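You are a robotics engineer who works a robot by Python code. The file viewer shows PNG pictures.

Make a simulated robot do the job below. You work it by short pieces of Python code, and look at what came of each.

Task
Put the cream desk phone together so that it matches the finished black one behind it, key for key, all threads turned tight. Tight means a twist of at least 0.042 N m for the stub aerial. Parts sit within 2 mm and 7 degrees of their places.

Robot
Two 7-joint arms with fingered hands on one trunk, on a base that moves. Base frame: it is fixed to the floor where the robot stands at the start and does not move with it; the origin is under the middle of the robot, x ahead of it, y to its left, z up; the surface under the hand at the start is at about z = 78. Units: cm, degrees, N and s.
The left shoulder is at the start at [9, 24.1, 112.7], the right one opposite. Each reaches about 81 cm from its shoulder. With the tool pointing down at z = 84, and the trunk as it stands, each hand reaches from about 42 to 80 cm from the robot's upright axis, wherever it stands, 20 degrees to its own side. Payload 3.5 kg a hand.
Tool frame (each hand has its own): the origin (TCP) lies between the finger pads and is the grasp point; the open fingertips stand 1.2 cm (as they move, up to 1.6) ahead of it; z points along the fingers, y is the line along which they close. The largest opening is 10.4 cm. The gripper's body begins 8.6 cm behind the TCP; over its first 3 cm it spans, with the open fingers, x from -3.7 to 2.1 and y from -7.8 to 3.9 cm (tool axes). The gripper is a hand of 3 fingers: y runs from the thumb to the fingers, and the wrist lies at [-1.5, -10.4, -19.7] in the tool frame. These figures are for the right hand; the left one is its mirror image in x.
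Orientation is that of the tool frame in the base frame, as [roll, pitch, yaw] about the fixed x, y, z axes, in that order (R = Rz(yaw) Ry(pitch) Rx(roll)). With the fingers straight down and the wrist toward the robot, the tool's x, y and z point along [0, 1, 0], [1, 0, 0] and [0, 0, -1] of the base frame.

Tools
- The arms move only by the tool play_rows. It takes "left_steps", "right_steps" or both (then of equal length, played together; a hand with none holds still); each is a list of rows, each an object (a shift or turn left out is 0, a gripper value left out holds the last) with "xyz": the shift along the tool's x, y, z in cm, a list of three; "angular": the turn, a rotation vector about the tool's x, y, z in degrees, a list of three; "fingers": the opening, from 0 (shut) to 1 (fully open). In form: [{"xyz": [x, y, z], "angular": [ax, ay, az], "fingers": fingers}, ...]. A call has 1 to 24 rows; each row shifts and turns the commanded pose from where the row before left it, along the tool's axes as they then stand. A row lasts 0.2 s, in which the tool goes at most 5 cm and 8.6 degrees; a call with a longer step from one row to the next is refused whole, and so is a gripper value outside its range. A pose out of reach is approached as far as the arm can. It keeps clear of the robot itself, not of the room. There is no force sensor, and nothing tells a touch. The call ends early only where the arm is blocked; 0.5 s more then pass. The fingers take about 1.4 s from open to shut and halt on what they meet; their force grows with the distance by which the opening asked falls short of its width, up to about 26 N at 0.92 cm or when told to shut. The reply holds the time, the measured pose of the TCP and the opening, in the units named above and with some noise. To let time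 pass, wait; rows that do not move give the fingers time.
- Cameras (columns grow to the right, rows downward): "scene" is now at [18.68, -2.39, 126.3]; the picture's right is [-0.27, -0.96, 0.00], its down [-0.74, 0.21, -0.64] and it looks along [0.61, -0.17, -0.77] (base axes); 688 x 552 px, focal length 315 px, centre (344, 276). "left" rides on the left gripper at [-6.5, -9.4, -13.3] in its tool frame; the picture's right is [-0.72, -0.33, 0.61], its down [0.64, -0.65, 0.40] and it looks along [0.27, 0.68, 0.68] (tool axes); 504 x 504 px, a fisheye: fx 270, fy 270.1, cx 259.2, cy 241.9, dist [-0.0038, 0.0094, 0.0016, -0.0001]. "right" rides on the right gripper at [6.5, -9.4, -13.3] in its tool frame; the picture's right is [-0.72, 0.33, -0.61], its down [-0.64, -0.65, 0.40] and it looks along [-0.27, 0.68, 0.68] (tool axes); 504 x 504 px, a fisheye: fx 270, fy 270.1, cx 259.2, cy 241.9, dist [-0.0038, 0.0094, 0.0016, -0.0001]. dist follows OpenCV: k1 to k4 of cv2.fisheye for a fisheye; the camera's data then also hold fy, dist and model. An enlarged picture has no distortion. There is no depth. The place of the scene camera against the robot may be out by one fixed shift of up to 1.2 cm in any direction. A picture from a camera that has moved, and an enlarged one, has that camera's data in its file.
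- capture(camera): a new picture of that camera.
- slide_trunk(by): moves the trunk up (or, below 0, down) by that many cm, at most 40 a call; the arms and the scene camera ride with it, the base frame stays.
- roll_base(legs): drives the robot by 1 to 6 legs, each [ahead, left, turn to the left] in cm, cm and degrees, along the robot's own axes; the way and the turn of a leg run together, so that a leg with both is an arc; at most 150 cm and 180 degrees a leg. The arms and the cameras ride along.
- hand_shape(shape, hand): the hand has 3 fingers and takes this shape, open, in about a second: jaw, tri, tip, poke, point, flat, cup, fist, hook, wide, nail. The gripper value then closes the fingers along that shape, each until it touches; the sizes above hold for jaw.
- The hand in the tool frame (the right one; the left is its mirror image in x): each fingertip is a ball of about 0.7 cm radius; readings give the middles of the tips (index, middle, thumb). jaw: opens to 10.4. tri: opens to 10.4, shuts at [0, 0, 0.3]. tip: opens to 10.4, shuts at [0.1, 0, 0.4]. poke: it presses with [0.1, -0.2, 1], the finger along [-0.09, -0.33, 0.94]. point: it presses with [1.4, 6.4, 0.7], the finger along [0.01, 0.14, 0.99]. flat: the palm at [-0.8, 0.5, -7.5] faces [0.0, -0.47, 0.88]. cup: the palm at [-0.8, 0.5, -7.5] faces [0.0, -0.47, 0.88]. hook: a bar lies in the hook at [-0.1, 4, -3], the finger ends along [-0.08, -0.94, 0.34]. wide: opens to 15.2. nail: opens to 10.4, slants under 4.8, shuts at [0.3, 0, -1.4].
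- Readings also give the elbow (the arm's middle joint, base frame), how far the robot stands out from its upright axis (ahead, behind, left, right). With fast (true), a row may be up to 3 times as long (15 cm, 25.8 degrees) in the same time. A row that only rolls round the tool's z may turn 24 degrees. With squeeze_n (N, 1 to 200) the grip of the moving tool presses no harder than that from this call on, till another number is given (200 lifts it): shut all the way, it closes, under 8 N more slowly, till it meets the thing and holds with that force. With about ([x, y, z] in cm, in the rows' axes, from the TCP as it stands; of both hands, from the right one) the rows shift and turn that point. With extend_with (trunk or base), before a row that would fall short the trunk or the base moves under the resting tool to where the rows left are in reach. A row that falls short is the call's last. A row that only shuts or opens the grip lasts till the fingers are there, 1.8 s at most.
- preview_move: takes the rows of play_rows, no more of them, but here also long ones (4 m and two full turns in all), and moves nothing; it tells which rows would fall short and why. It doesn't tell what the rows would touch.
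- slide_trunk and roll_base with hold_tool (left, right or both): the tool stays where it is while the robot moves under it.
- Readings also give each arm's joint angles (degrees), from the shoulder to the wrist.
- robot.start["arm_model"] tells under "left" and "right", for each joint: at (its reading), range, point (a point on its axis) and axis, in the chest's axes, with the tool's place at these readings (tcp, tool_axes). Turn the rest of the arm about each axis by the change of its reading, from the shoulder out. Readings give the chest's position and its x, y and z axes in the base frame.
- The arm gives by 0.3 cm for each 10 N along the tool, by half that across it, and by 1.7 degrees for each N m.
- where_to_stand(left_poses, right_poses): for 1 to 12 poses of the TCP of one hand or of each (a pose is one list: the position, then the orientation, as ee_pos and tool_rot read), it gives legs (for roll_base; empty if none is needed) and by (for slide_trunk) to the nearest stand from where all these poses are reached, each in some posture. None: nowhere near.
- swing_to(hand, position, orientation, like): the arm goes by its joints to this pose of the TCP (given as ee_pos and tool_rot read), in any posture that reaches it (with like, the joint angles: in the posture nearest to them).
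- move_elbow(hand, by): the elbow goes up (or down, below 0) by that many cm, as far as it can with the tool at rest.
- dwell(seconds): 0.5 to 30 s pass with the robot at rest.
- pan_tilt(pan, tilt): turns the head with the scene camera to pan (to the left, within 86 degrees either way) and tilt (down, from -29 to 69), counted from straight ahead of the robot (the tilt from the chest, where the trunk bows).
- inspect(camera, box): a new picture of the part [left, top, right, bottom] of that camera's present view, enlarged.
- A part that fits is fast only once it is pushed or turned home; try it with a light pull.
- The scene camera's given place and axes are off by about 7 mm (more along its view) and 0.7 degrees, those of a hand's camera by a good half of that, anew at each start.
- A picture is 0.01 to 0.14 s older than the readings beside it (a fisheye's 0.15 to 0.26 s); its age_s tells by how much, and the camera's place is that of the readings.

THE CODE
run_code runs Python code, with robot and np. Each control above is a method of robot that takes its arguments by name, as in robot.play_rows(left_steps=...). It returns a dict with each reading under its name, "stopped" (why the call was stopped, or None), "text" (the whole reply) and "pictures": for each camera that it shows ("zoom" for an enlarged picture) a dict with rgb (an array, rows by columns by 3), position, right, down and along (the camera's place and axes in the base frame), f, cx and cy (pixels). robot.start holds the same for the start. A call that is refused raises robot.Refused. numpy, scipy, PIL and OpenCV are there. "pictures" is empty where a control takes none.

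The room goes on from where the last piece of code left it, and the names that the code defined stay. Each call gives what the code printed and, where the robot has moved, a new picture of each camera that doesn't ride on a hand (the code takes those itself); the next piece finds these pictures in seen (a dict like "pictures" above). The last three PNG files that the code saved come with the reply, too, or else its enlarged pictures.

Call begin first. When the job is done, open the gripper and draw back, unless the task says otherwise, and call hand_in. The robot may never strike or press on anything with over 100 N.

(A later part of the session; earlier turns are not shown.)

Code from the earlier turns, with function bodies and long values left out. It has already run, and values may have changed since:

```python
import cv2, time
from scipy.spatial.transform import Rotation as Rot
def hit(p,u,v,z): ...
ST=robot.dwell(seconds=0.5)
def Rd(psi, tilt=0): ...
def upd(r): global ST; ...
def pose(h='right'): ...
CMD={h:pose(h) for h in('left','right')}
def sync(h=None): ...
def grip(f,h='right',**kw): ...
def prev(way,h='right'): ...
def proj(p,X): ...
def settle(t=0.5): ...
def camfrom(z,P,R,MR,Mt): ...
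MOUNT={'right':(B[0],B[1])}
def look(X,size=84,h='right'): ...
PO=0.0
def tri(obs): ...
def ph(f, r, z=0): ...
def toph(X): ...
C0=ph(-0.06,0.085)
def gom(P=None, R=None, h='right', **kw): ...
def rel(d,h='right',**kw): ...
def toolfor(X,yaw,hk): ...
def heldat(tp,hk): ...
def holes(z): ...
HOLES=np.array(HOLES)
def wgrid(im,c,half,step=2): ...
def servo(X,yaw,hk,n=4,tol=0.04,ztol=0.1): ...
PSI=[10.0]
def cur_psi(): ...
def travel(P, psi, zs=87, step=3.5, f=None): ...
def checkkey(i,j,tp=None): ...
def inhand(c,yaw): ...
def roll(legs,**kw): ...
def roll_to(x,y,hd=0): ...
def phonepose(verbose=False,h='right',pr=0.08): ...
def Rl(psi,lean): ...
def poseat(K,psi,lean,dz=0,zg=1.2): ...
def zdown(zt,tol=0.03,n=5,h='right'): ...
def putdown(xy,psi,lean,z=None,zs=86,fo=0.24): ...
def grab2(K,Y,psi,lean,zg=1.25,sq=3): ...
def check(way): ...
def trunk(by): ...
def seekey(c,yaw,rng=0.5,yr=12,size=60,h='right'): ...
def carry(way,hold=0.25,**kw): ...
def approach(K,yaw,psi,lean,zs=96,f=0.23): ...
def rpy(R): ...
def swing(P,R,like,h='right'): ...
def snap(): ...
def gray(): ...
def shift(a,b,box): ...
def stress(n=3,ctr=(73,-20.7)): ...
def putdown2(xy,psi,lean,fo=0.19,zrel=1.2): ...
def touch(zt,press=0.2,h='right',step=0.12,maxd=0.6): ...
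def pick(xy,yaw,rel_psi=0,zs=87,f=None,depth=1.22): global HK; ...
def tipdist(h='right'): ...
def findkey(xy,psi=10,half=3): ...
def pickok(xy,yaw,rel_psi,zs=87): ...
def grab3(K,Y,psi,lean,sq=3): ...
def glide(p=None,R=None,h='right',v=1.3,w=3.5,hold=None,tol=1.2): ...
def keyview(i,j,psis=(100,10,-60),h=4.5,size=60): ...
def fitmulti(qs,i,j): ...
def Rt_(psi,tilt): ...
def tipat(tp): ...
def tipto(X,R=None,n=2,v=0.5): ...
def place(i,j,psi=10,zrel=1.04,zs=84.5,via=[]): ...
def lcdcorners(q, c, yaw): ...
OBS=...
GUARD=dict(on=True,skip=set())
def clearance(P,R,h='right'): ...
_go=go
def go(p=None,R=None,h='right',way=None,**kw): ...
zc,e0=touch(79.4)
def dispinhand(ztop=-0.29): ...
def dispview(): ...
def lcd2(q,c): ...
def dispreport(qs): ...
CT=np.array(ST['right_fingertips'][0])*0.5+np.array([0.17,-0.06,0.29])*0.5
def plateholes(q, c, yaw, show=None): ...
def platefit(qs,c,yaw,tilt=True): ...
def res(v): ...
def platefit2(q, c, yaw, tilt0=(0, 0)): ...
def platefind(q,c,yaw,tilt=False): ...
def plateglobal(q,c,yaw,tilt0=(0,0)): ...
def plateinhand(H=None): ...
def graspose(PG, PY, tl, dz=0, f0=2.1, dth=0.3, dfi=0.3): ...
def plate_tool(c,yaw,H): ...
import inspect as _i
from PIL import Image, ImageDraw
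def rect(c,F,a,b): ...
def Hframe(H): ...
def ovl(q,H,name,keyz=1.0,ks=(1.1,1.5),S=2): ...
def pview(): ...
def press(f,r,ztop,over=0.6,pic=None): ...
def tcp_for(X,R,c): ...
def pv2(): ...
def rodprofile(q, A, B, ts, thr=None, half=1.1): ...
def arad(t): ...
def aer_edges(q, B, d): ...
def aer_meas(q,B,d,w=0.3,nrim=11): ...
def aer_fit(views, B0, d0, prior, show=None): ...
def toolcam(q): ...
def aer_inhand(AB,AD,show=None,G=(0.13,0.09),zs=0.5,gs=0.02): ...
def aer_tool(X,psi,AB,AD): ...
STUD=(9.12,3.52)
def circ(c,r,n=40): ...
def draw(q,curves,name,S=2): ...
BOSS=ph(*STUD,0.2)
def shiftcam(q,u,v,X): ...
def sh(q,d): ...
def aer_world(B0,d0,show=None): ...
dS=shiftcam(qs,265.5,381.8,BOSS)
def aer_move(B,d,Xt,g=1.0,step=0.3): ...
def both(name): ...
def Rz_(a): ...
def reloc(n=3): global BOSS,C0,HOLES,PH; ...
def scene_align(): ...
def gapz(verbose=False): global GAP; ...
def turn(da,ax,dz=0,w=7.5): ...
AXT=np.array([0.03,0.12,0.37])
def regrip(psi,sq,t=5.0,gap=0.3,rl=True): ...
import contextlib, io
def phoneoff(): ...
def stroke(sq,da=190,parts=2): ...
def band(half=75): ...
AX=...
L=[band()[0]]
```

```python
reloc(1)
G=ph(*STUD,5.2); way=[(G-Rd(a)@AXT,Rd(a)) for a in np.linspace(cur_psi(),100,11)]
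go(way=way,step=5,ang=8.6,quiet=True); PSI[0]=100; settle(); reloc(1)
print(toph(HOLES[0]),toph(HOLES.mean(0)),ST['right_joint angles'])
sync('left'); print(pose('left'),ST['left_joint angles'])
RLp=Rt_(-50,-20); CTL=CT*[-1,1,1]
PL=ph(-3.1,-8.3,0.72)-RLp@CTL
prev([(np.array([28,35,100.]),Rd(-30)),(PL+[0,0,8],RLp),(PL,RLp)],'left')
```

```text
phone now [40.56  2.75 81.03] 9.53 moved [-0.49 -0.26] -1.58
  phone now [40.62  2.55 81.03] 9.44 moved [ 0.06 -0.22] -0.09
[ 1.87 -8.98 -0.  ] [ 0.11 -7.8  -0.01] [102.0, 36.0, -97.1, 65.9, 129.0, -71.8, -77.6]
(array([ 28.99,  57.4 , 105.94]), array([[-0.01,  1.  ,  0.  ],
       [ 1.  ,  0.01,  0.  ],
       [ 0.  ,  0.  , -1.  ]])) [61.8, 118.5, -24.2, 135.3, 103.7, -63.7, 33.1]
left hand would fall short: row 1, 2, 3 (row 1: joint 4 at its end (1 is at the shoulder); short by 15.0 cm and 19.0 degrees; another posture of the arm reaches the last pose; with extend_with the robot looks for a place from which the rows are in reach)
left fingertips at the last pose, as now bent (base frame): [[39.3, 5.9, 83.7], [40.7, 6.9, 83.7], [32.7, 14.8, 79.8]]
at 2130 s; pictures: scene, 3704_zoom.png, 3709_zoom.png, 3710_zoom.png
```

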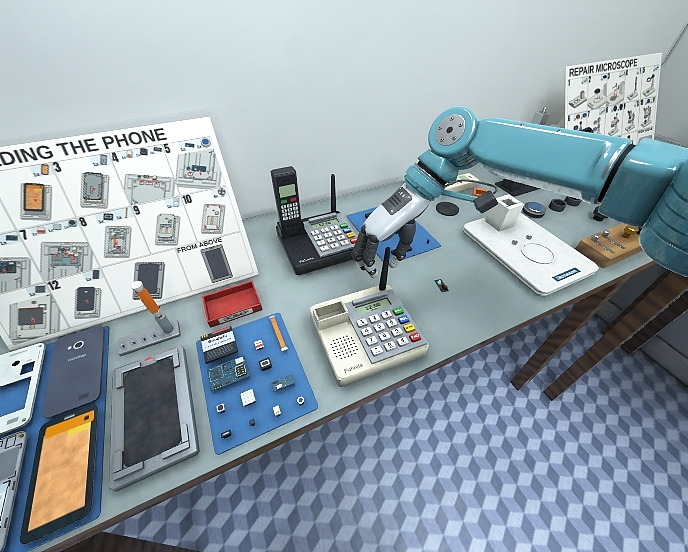

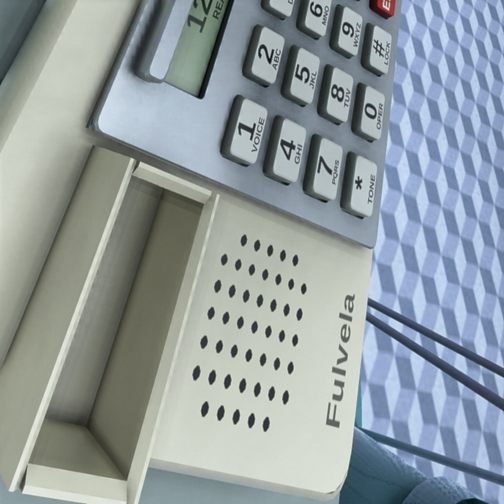

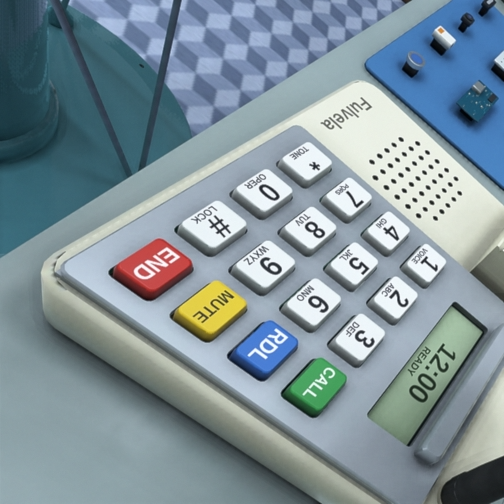

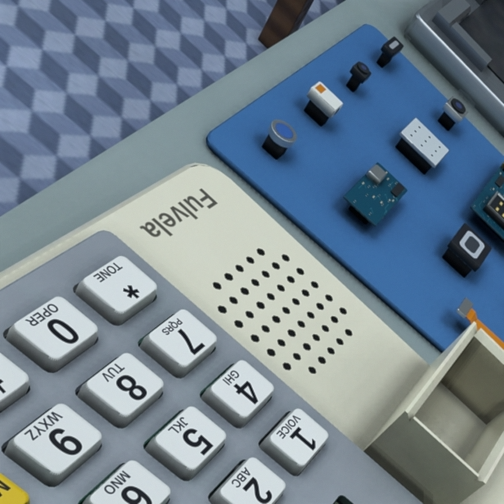

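```python
PL=ph(-2.7,-8.3,0.72)-RLp@CTL
wayL=[(np.array([40,50,102.]),Rd(-15)),(np.array([42,28,97.]),Rd(-40)),(PL+[0,0,9],RLp)]
r=prev(wayL+[(PL,RLp)],'left')
if 'every row' in r['text']:
    upd(robot.hand_shape(shape='poke',hand='left')); settle(); sync('left')
    go(way=wayL,h='left',step=3,quiet=True); settle(); print(pose('left'),ST['left_fingertips'],ST['left_joint angles'],ST['left_elbow'])
```

```text
every row is in reach
left fingertips at the last pose, as now bent (base frame): [[39.7, 6.0, 83.7], [41.1, 7.0, 83.7], [33.1, 14.8, 79.8]]
(array([36.37, 10.68, 91.23]), array([[ 0.77,  0.6 ,  0.22],
       [ 0.64, -0.72, -0.26],
       [ 0.  ,  0.34, -0.94]])) [[-0.02, 1.05, 0.56], [0.88, -0.47, -4.7], [-3.59, 3.97, -3.02]] [63.9, 16.7, -64.7, 124.6, 27.4, -73.8, 38.4] [25.8, 49.31, 93.72]
at 2138 s; pictures: scene
```

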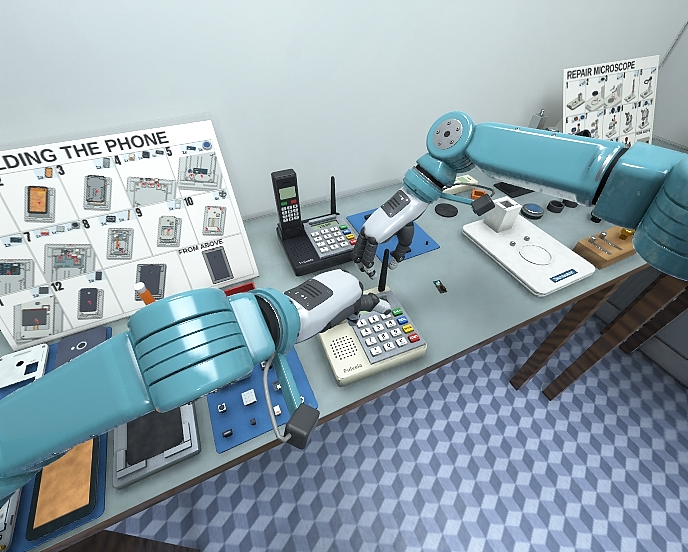

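```python
upd(robot.move_elbow(hand='left',by=15)); settle(); print(ST['left_elbow'],ST['left_joint angles'])
upd(robot.hand_shape(shape='jaw',hand='left')); grip(1.0,'left'); settle(1.5); print(ST['left_fingertips'])
upd(robot.hand_shape(shape='poke',hand='left')); settle(1.5); print(ST['left_fingertips'],ST['left_finger_gap']); sync('left')
```

```text
[30.57, 52.03, 109.39] [98.7, 22.0, -97.5, 124.6, 28.8, -56.4, 72.9]
gap 4.38 [[-0.53, 5.83, 0.29], [1.07, 5.9, 0.39], [-3.58, 4.19, -3.33]]
[[-0.53, 5.95, 0.32], [1.07, 5.9, 0.39], [-3.65, 4.23, -3.33]]
[[-0.2, -0.03, 0.3], [0.9, -0.47, -4.64], [-0.62, -0.27, -4.02]] 0.0
at 2146 s; pictures: scene
```

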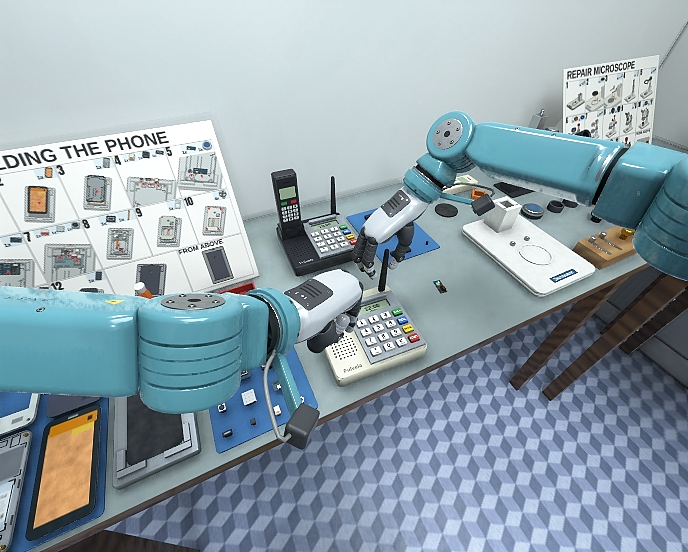

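```python
gom(PL+[0,0,2.0],RLp,h='left',step=1.2); settle(); print(pose('left')[0]-PL,ST['left_elbow'])
gom(PL+[0,0,0.6],RLp,h='left',step=0.4); settle(); print(pose('left')[0]-PL)
for k in range(7):
    rel([0,0,-0.15],h='left',step=0.08); settle(); a=pose('left')[0][2]-PL[2]; c=CMD['left'][0][2]-PL[2]; print('%.2f>%.2f'%(c,a),end=' ')
    if k==0: e0=a-c
    if a-c-e0>0.38: break
print(ST['left_fingertips'],phoneoff())
Image.fromarray(look(ph(-1,-5,1),170)['rgb']).save('a.png')
```

```text
[ 0.03 -0.18  1.92] [29.74, 51.35, 103.66]
[0.18 0.09 0.44]
0.53>0.38 0.38>0.26 0.23>0.10 0.08>-0.05 -0.07>-0.09 -0.22>-0.12 -0.37>-0.07 [[-0.37, -0.87, -0.04], [0.9, -0.47, -4.64], [-0.65, -0.46, -4.13]] [-0.05 -0.03 -0.03]
at 2160 s; pictures: scene, a.png
```

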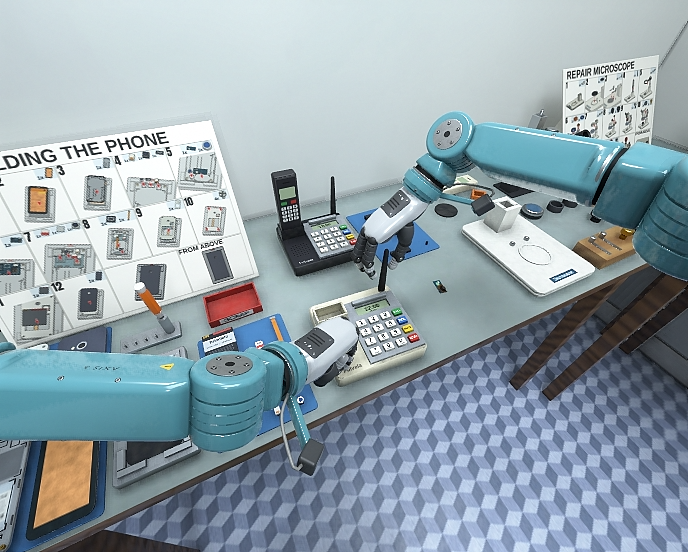

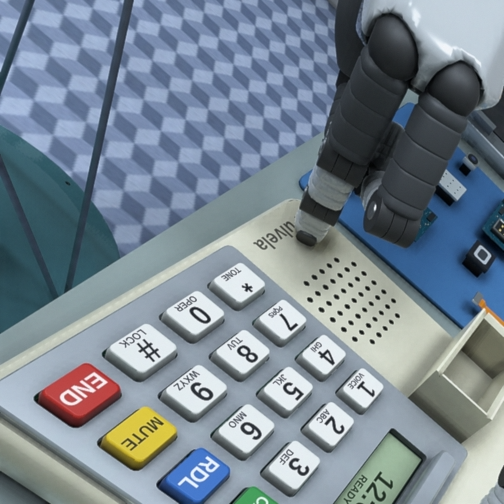

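```python
def band(a0,half=80,txt=''):
    tp=phonepose(pr=0.2); q=camfrom(look(ph(*STUD,0.8),45),*tp,*MOUNT['right'])
    B,d=aer_fit([camfrom(look(ph(*STUD,2.5),110),*tp,*MOUNT['right'])],BOSS,[0,0,1],lambda B,d:np.r_[(B[2]-BOSS[2])/0.001,d[:2]/0.002])
    A=np.radians(a0+np.linspace(-half,half,320)); Z=np.linspace(1.4,-0.4,130)
    X=B+np.stack([0.685*np.cos(A)[None]+0*Z[:,None],0.685*np.sin(A)[None]+0*Z[:,None],Z[:,None]+0*A[None]],-1)
    uv=proj(q,X.reshape(-1,3)).reshape(130,320,2).astype(np.float32)
    im=cv2.remap(q['rgb'],uv[...,0]+PO,uv[...,1]+PO,cv2.INTER_CUBIC).astype(float).mean(2)
    im=cv2.GaussianBlur(im,(0,0),1.2,sigmaY=2); m=np.median(im[40:90,80:240]); out=np.where(im<m+22,(im-m+12)*8,(im-m-22)*0.9+60)
    out=np.dstack([np.clip(out,0,255).astype(np.uint8)]*3); out=np.ascontiguousarray(out)
    for x in range(0,320,40): out[:6,x]=(255,0,0)
    cv2.putText(out,'psi %d %s'%(cur_psi(),txt),(5,124),0,0.45,(255,255,0),1)
    return out
def tighten(sq,steps,name):
    with contextlib.redirect_stdout(io.StringIO()):
        AX=regrip(100,sq,gap=0,t=4.9,rl=False); a0=-142; L=[band(a0,txt='%d N'%sq)]
    print(AX,ST['right_fingertips'],phoneoff())
    for da in steps:
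        turn(-da,AX,0,w=3); settle()
        with contextlib.redirect_stdout(io.StringIO()): L.append(band(a0))
        o=phoneoff(); print(round(cur_psi()),o,ST['right_fingertips'])
        if abs(o[2])>1.5: break
    n=(len(L)+1)//2
    while len(L)<2*n: L.append(L[0]*0)
    Image.fromarray(np.hstack([np.vstack(L[:n]),np.vstack(L[n:])])).resize((1280,n*260)).save(name)
    return AX
AX=tighten(8,[7]*7,'a.png')
```

```text
marks disagree [-0.55 -0.06  0.  ] [-0.06  0.3   0.01]
[0.   0.19 0.28] [[0.88, 0.92, 0.31], [-0.82, 0.94, 0.37], [0.07, -0.84, 0.3]] [-0.06  0.2  -0.14]
93 [-0.02  0.31  0.03] [[0.88, 0.81, 0.42], [-0.88, 0.64, 0.29], [0.08, -0.93, 0.28]]
86 [0.04 0.26 0.08] [[0.85, 0.81, 0.37], [-0.88, 0.75, 0.25], [-0.11, -0.82, 0.21]]
79 [-0.03  0.17  0.28] [[0.9, 0.81, 0.37], [-0.84, 0.93, 0.29], [-0.21, -0.84, 0.17]]
72 [0.01 0.2  0.3 ] [[0.9, 0.81, 0.37], [-0.94, 0.83, 0.39], [-0.21, -0.84, 0.17]]
65 [-0.    0.25  0.39] [[0.9, 0.81, 0.37], [-0.92, 0.97, 0.4], [-0.21, -0.84, 0.17]]
58 [0.03 0.21 0.26] [[0.9, 0.72, 0.45], [-0.92, 0.97, 0.4], [-0.21, -0.84, 0.17]]
51 [0.06 0.2  0.27] [[0.85, 0.64, 0.31], [-0.92, 0.97, 0.4], [-0.04, -0.71, 0.21]]
at 2179 s; pictures: scene, a.png
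```

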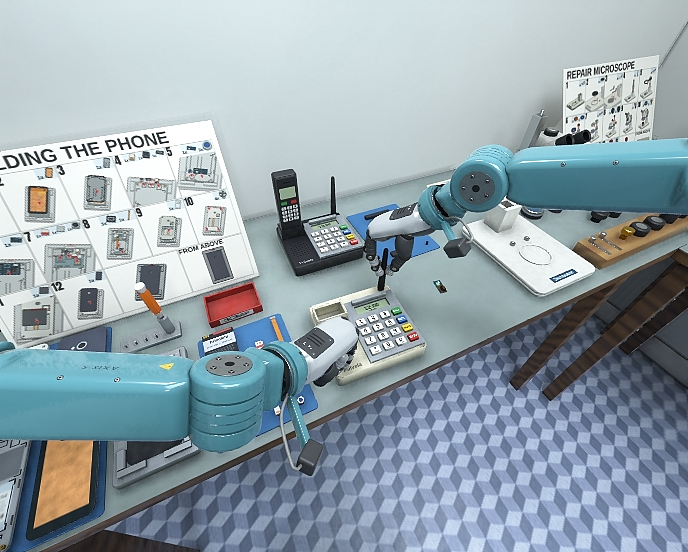

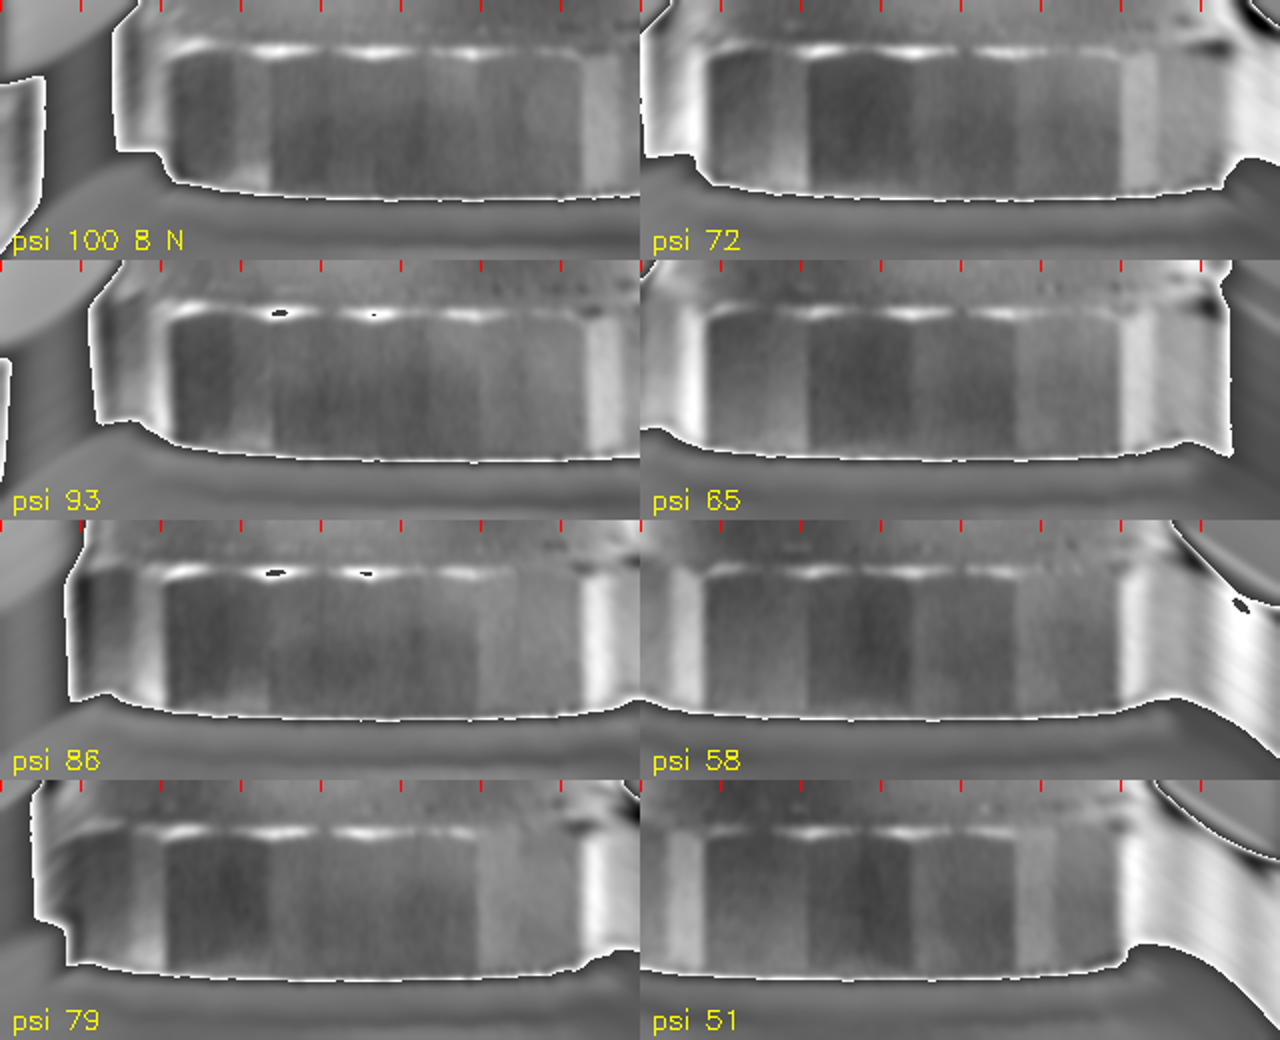

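```python
def slide(n,dz=-0.15):
    out=[]
    for k in range(n):
        rel([0,0,dz],step=0.08); settle(); tp=phonepose(pr=0.2); out.append(tp[0][2]-CMD['right'][0][2])
    return np.round(out,2)
print('gripped, down',slide(9),ST['right_fingertips'])
grip(0.25); settle(); rel([0,0,1.5],step=0.3); settle()
print('free, down',slide(6))
print(phoneoff(),toph(pose()[0]))
```

```text
right at [50.    0.55 86.48] psi 49.9 err [0.04 0.46 0.87] [-0.1  -0.44 -1.1 ] gap 0.15
right at [49.96  0.55 86.37] psi 49.9 err [0.   0.46 0.91] [-0.1  -0.44 -1.1 ] gap 0.34
right at [49.97  0.57 86.34] psi 50.0 err [0.01 0.48 1.03] [ 0.05 -0.56 -1.  ] gap 0.34
Traceback (most recent call last):
  File "code174", line 4, in slide
    rel([0,0,dz],step=0.08); settle(); tp=phonepose(pr=0.2); out.append(tp[0][2]-CMD['right'][0][2])
    ~~~^^^^^^^^^^^^^^^^^^^^
  File "code25", line 9, in rel
    return go(CMD[h][0]+np.array(d,float),None,h=h,**kw)
  File "code108", line 22, in go
    return _go(h=h,way=way,**kw)
  File "code89", line 14, in go
    sync(h); raise RuntimeError('move fell short at %s err %s %s'%(pm,e,ea))
             ^^^^^^^^^^^^^^^^^^^^^^^^^^^^^^^^^^^^^^^^^^^^^^^^^^^^^^^^^^^^^^^
RuntimeError: move fell short at [50.19  0.6  86.33] err [0.23 0.51 1.17] [ 0.05 -0.56 -1.  ]
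at 2187 s; pictures: scene, 3841_zoom.png, 3844_zoom.png, 3845_zoom.png
```

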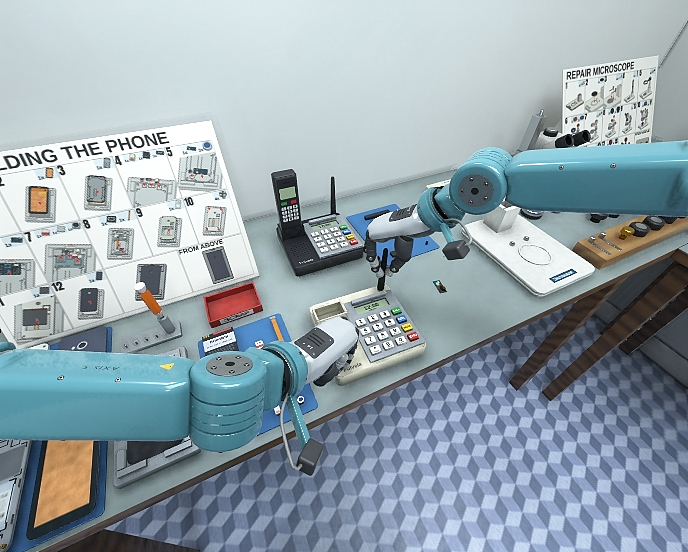

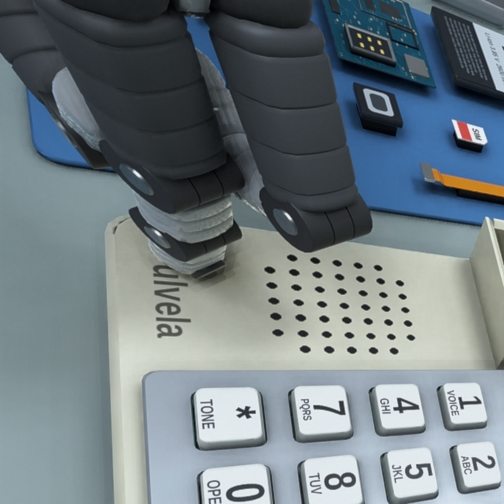

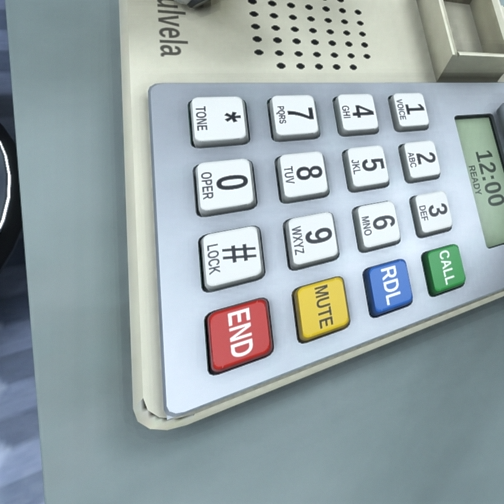

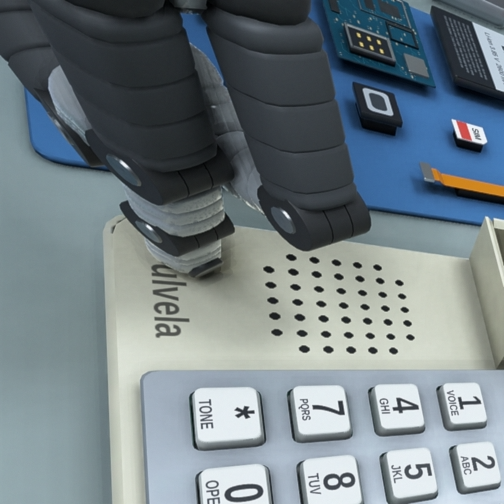

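```python
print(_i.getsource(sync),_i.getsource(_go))
P_,R_=pose(); v=R_.T@np.array([0.0,0.3,0.9])
upd(robot.play_rows(right_steps=[{'xyz':list(map(float,v/3))}]*3)); settle(); print(pose()[0],ST['right_fingertips'])
grip(0.25); settle(); sync('right'); print(pose(),phoneoff(),ST['left_fingertips'],pose('left')[0]-PL)
```

```text
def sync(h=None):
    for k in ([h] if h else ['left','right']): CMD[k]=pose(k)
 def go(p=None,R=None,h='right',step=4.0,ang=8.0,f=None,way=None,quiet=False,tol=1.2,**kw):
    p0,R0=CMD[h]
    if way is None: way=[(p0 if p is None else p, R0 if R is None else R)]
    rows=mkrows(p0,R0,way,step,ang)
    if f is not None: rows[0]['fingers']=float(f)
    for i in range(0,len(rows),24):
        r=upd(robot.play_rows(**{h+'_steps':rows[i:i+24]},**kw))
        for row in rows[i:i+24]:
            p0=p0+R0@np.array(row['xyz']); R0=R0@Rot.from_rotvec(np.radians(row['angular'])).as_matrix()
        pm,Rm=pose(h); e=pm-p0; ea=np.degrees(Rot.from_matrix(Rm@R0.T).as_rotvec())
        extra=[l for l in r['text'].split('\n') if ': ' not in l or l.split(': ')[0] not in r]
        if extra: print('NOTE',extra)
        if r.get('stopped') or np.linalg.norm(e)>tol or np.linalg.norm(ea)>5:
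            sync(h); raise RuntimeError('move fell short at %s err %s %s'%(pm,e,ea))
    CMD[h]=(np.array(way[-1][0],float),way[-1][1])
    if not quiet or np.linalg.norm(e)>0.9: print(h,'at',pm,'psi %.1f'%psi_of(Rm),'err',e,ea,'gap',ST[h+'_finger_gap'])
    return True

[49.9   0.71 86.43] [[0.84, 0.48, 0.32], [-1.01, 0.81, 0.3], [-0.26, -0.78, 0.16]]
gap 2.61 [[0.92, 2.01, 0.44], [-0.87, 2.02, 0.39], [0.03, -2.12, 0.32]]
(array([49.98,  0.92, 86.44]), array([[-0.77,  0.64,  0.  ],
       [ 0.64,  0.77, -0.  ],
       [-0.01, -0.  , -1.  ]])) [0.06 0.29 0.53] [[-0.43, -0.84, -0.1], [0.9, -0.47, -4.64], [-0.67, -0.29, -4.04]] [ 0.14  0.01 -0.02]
at 2191 s; pictures: scene, 3852_zoom.png, 3853_zoom.png
```

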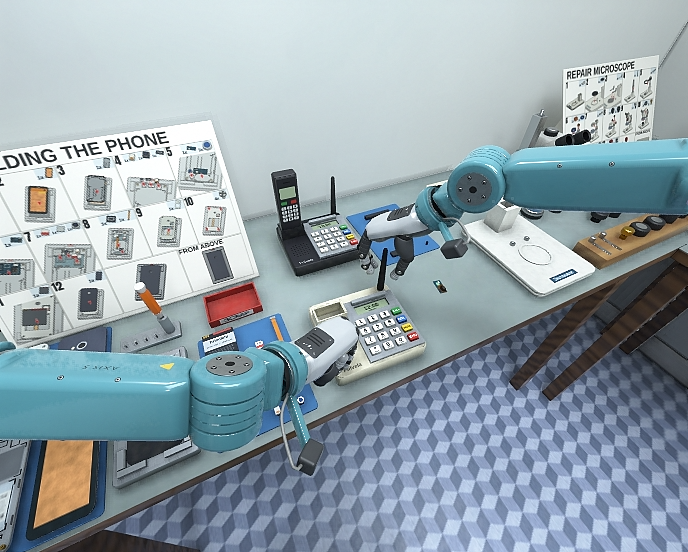

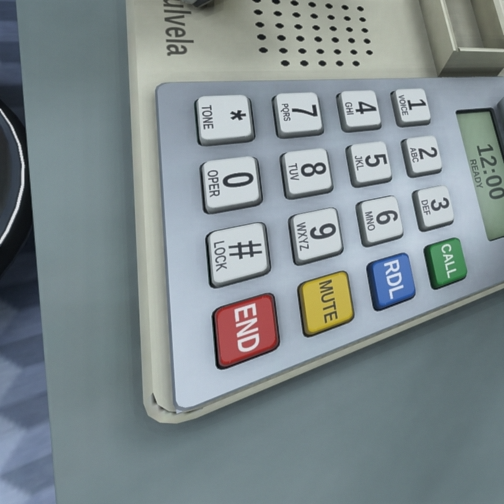

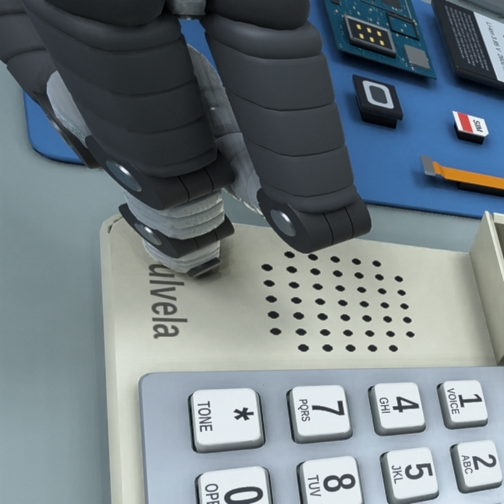

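```python
reloc(1); rel([0,0,0.3])
AX=tighten(13,[7,7,7,7,7],'a.png')
grip(0.25); settle(); print(phoneoff())
```

```text
phone now [40.66  2.76 81.03] 9.98 moved [0.06 0.3 ] 0.55
[0.   0.04 0.37] [[0.86, 0.69, 0.33], [-0.92, 0.68, 0.4], [-0.05, -1.03, 0.3]] [ 0.18 -0.05 -0.04]
93 [ 0.18 -0.05  0.01] [[0.79, 0.6, 0.5], [-0.92, 0.68, 0.4], [-0.04, -1.04, 0.29]]
86 [ 0.04 -0.03 -0.04] [[0.92, 0.53, 0.4], [-0.89, 0.64, 0.32], [-0.09, -0.99, 0.23]]
79 [ 0.05 -0.05 -0.05] [[0.92, 0.53, 0.4], [-0.92, 0.59, 0.47], [-0.23, -0.92, 0.21]]
72 [ 0.14 -0.    0.01] [[0.96, 0.59, 0.34], [-0.91, 0.74, 0.33], [-0.23, -0.92, 0.21]]
65 [ 0.13 -0.01 -0.03] [[0.97, 0.49, 0.34], [-0.91, 0.74, 0.33], [-0.28, -0.95, 0.2]]
gap 2.7 [[0.9, 2.0, 0.4], [-0.91, 1.94, 0.36], [0.04, -2.17, 0.3]]
[ 0.18 -0.    0.01]
at 2210 s; pictures: scene, a.png
```

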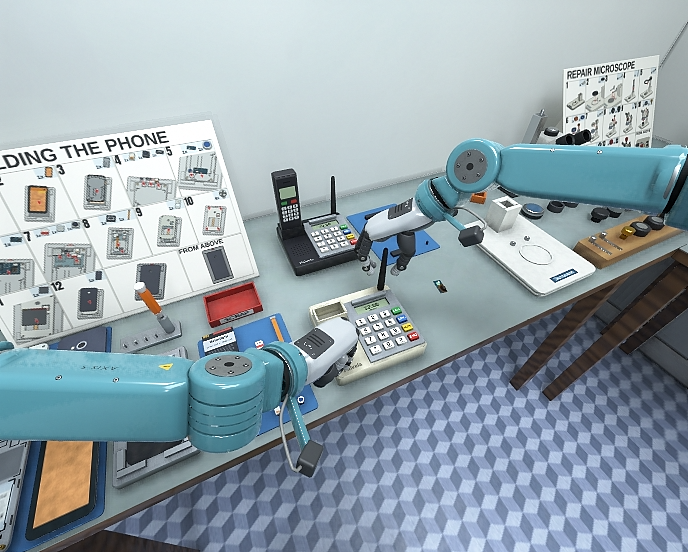

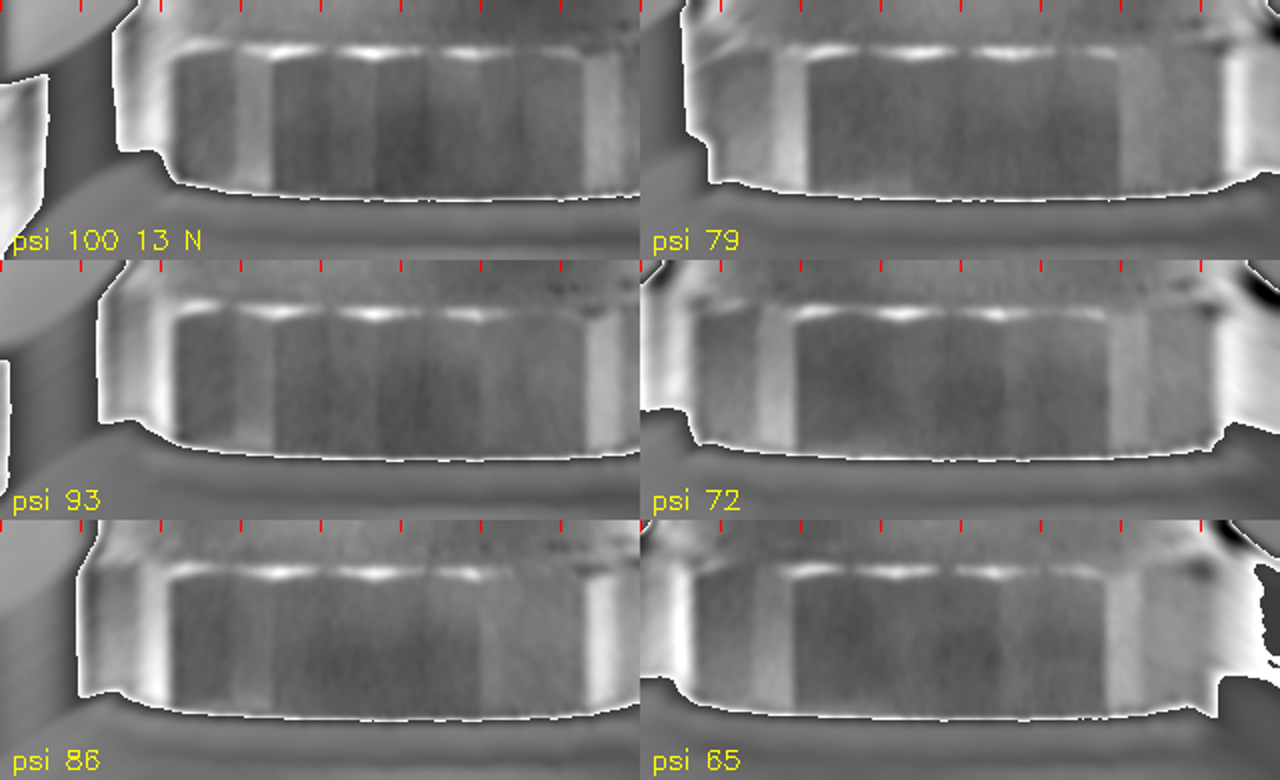

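```python
rel([0,0,0.8],h='left',step=0.2); rel([0,0,8],h='left',step=1.5)
rel([0,0,8.5],step=1.2); settle()
go(way=[(np.array([42,28,99.]),Rd(-40)),(np.array([40,50,104.]),Rd(-15)),(np.array([32,57,106.]),Rd(0))],h='left',step=3,quiet=True)
upd(robot.hand_shape(shape='jaw',hand='left')); settle(1.5); print(ST['left_fingertips'],ST['left_elbow'])
reloc(1)
OBS['aerial2']=(tuple(ph(*STUD)[:2]),91.0,0.65); GUARD['skip']=[]
print(pose(),GUARD)
A=look(ph(*STUD,1)-dS,52,'scene'); Bk=look(np.array([75.7,4.95,82])-dS,52,'scene')
Image.fromarray(np.hstack([A['rgb'],Bk['rgb']])).save('a.png')
Bk=look(np.array([69,11,86])-dS,130,'scene'); Image.fromarray(Bk['rgb']).save('b.png')
```

```text
[[-0.56, 5.89, 0.32], [1.09, 5.86, 0.41], [-0.01, -6.06, 0.11]] [2.49, 73.6, 112.14]
  phone now [40.67  2.74 81.03] 10.01 moved [ 0.01 -0.01] 0.03
(array([50.3 ,  0.77, 95.04]), array([[-0.91,  0.42,  0.  ],
       [ 0.42,  0.91,  0.  ],
       [-0.  ,  0.  , -1.  ]])) {'on': True, 'skip': []}
at 2225 s; pictures: scene, a.png, b.png
```

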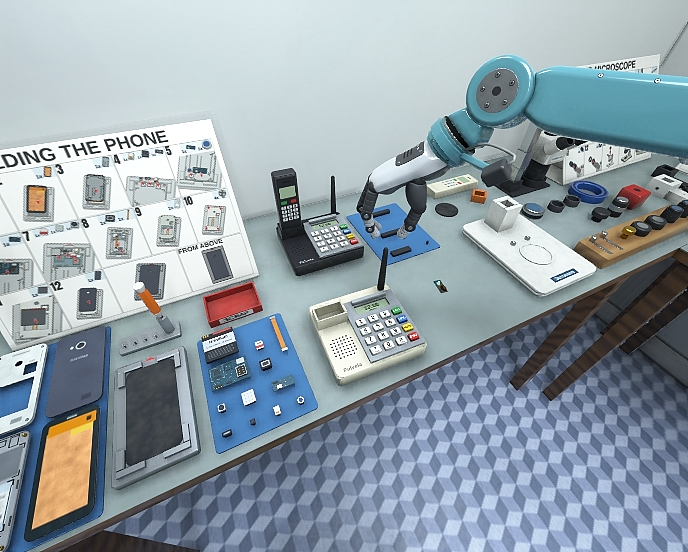

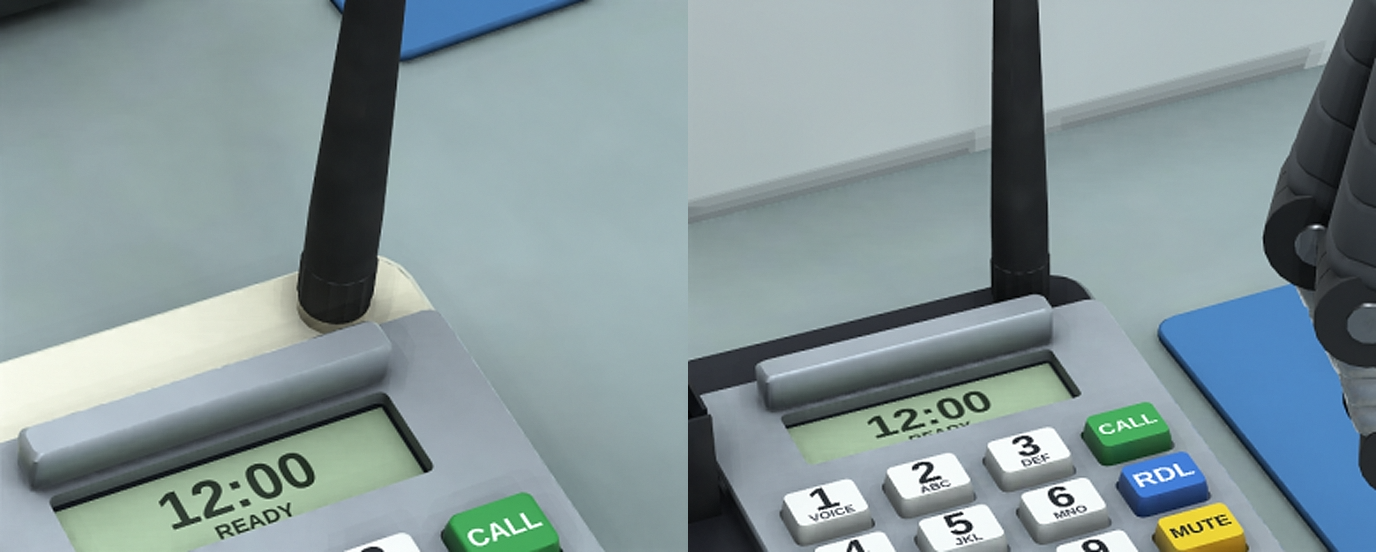

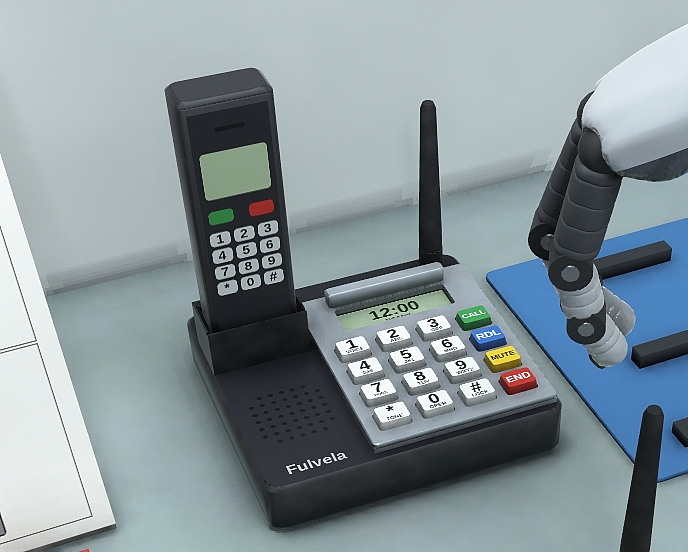

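```python
VC=[]
for (f,r,z),ps in [((9,-11,11.5),95),((10,-5,11.5),10),((3,-4,11.5),-75)]:
    P=ph(f,r,z); a0=cur_psi(); way=[(np.r_[CMD['right'][0][:2],94.5],Rd(a0)),(np.r_[P[:2],94.5],Rd((a0+ps)/2)),(np.r_[P[:2],94.5],Rd(ps)),(P,Rd(ps))]
    check(way); go(way=way,quiet=True); PSI[0]=ps; settle()
    tp=phonepose(True); VC.append(camfrom(look(ph(6,-8,1.5),100),*tp,*MOUNT['right'])); print(toph(VC[-1]['position']))
for i,q in enumerate(VC): Image.fromarray(q['rgb']).resize((1008,1008),Image.LANCZOS).save('abc'[i]+'.png')
```

```text
pnp [45] [-0.14  0.03  0.03  0.03  0.05  0.02]
[ 1.88 -2.66 24.63]
pnp [35] [ 0.01 -0.02 -0.02 -0.   -0.04 -0.02]
[  1.01 -11.31  24.57]
pnp [45] [-0.14 -0.07 -0.06  0.02  0.    0.06]
[  8.71 -13.36  24.52]
at 2239 s; pictures: scene, a.png, b.png, c.png
```

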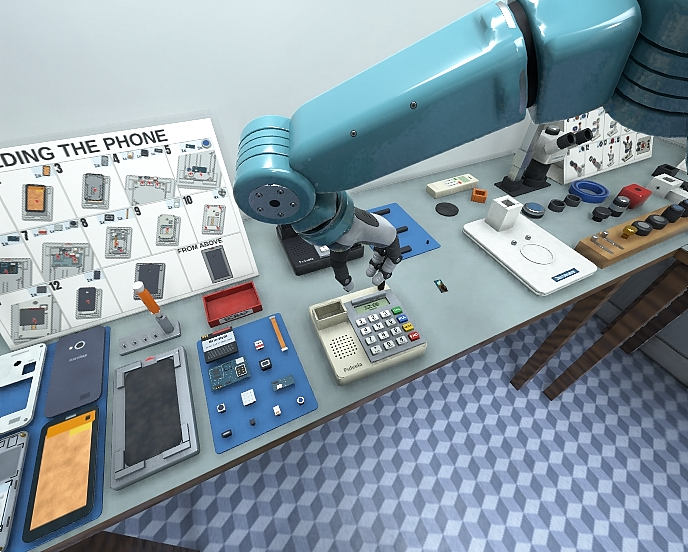

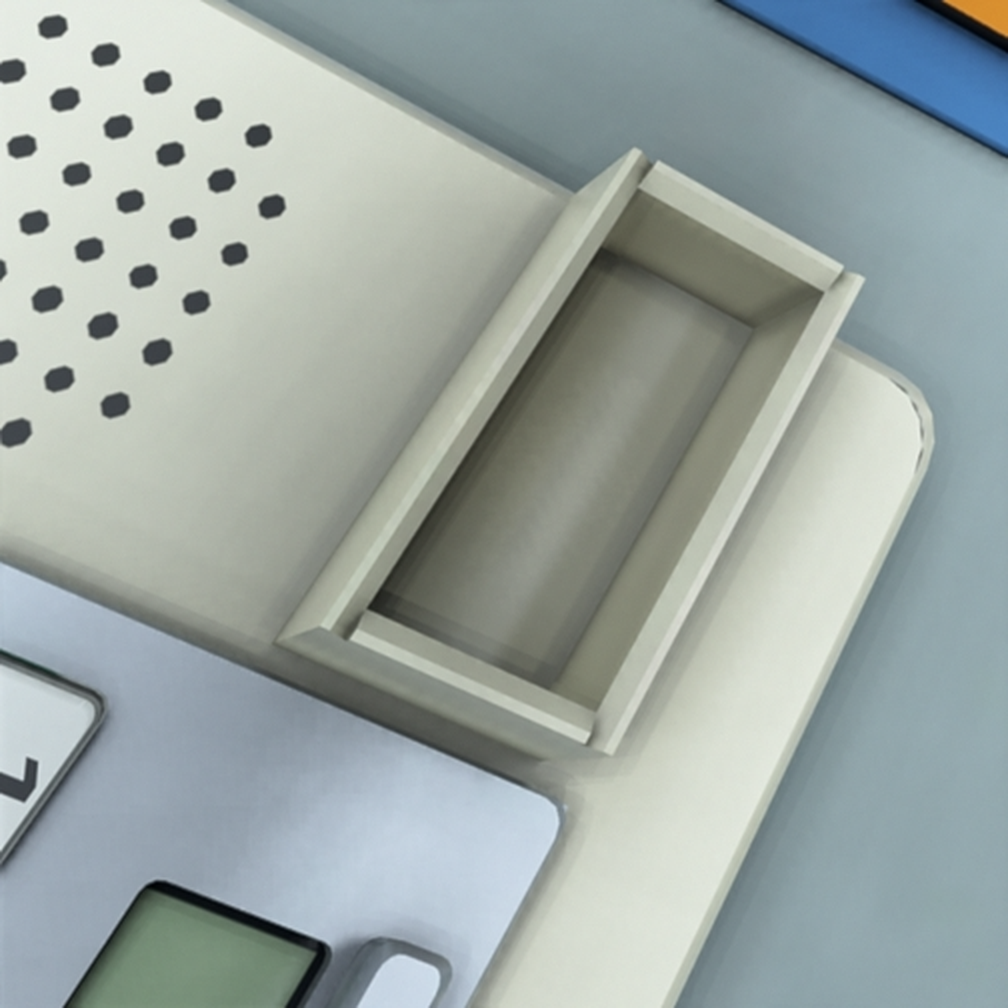

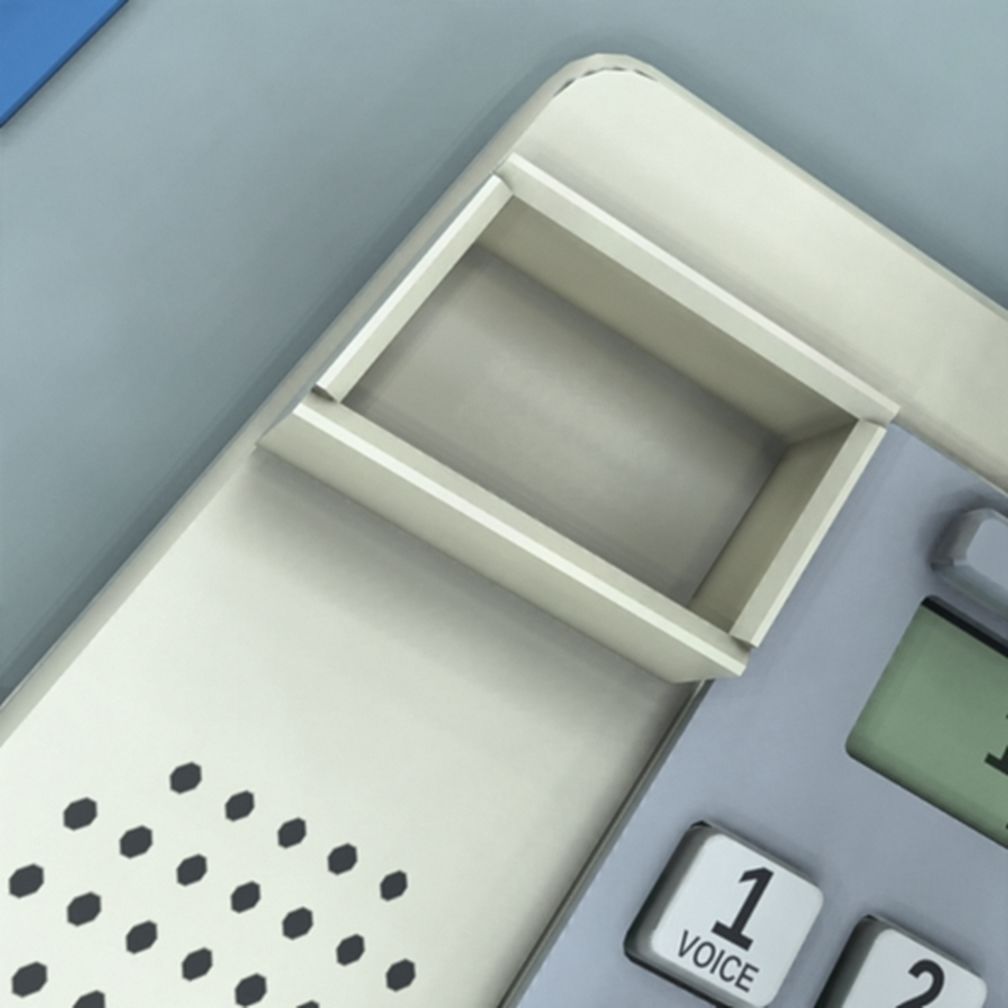

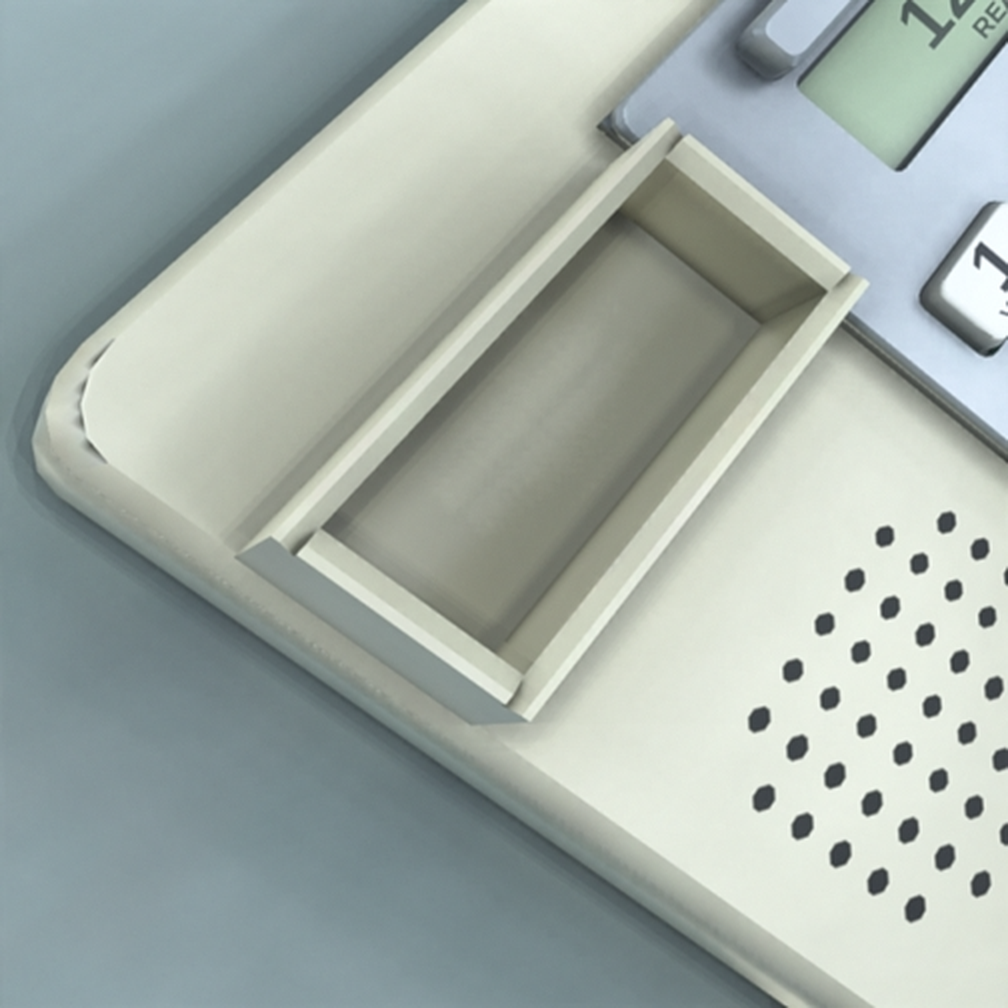

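```python
def T3(*uv): 
    X,e=tri([(VC[i],u[0]/2-0.25,u[1]/2-0.25) for i,u in enumerate(uv) if u]); return toph(X),e
for n,uv in dict(oFL=((637,148),(293,411),(529,721)),oBL=((864,277),(513,153),(270,536)),oBR=((611,754),(901,409),(668,118)),oFR=((325,628),(741,675),(868,281)),
  iFL=((639,187),(340,401),(524,677)),iBL=((823,291),(512,194),(323,528)),iBR=((596,712),(861,419),(665,157)),iFR=((367,609),(731,636),(829,291)),
  fBL=((752,324),(478,241),None),fBR=(None,(786,444),(622,212)),bFL=((575,195),(256,446),(474,724)),bFR=((276,641),(680,682),None)).items(): print(n,*T3(*uv))
for z in (0,0.2): print(z,toph(hit(VC[2],380,162,C0[2]+z)),toph(hit(VC[0],376,162,C0[2]+z)),toph(hit(VC[1],393,222,C0[2]+z)))
```

```text
oFL [  4.55 -10.57   2.63] [0.021, 0.013, 0.018]
oBL [  7.6  -10.57   2.6 ] [0.006, 0.019, 0.014]
oBR [ 7.59 -5.29  2.61] [0.01, 0.025, 0.019]
oFR [ 4.56 -5.29  2.62] [0.028, 0.024, 0.008]
iFL [  4.83 -10.28   2.44] [0.016, 0.011, 0.027]
iBL [  7.29 -10.27   2.43] [0.007, 0.009, 0.009]
iBR [ 7.31 -5.58  2.43] [0.002, 0.015, 0.016]
iFR [ 4.82 -5.58  2.45] [0.015, 0.027, 0.026]
fBL [  7.17 -10.14   0.59] [0.026, 0.026]
fBR [ 7.12 -5.77  0.64] [0.016, 0.016]
bFL [  4.52 -10.57   0.22] [0.029, 0.043, 0.015]
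bFR [ 4.51 -5.27  0.5 ] [0.008, 0.008]
0 [ 4.81 -5.59  0.  ] [  7.29 -10.32   0.  ] [ 7.29 -5.59  0.  ]
0.2 [ 4.85 -5.65  0.2 ] [  7.24 -10.26   0.2 ] [ 7.23 -5.64  0.2 ]
at 2239 s; pictures: none, as the robot has not moved
```

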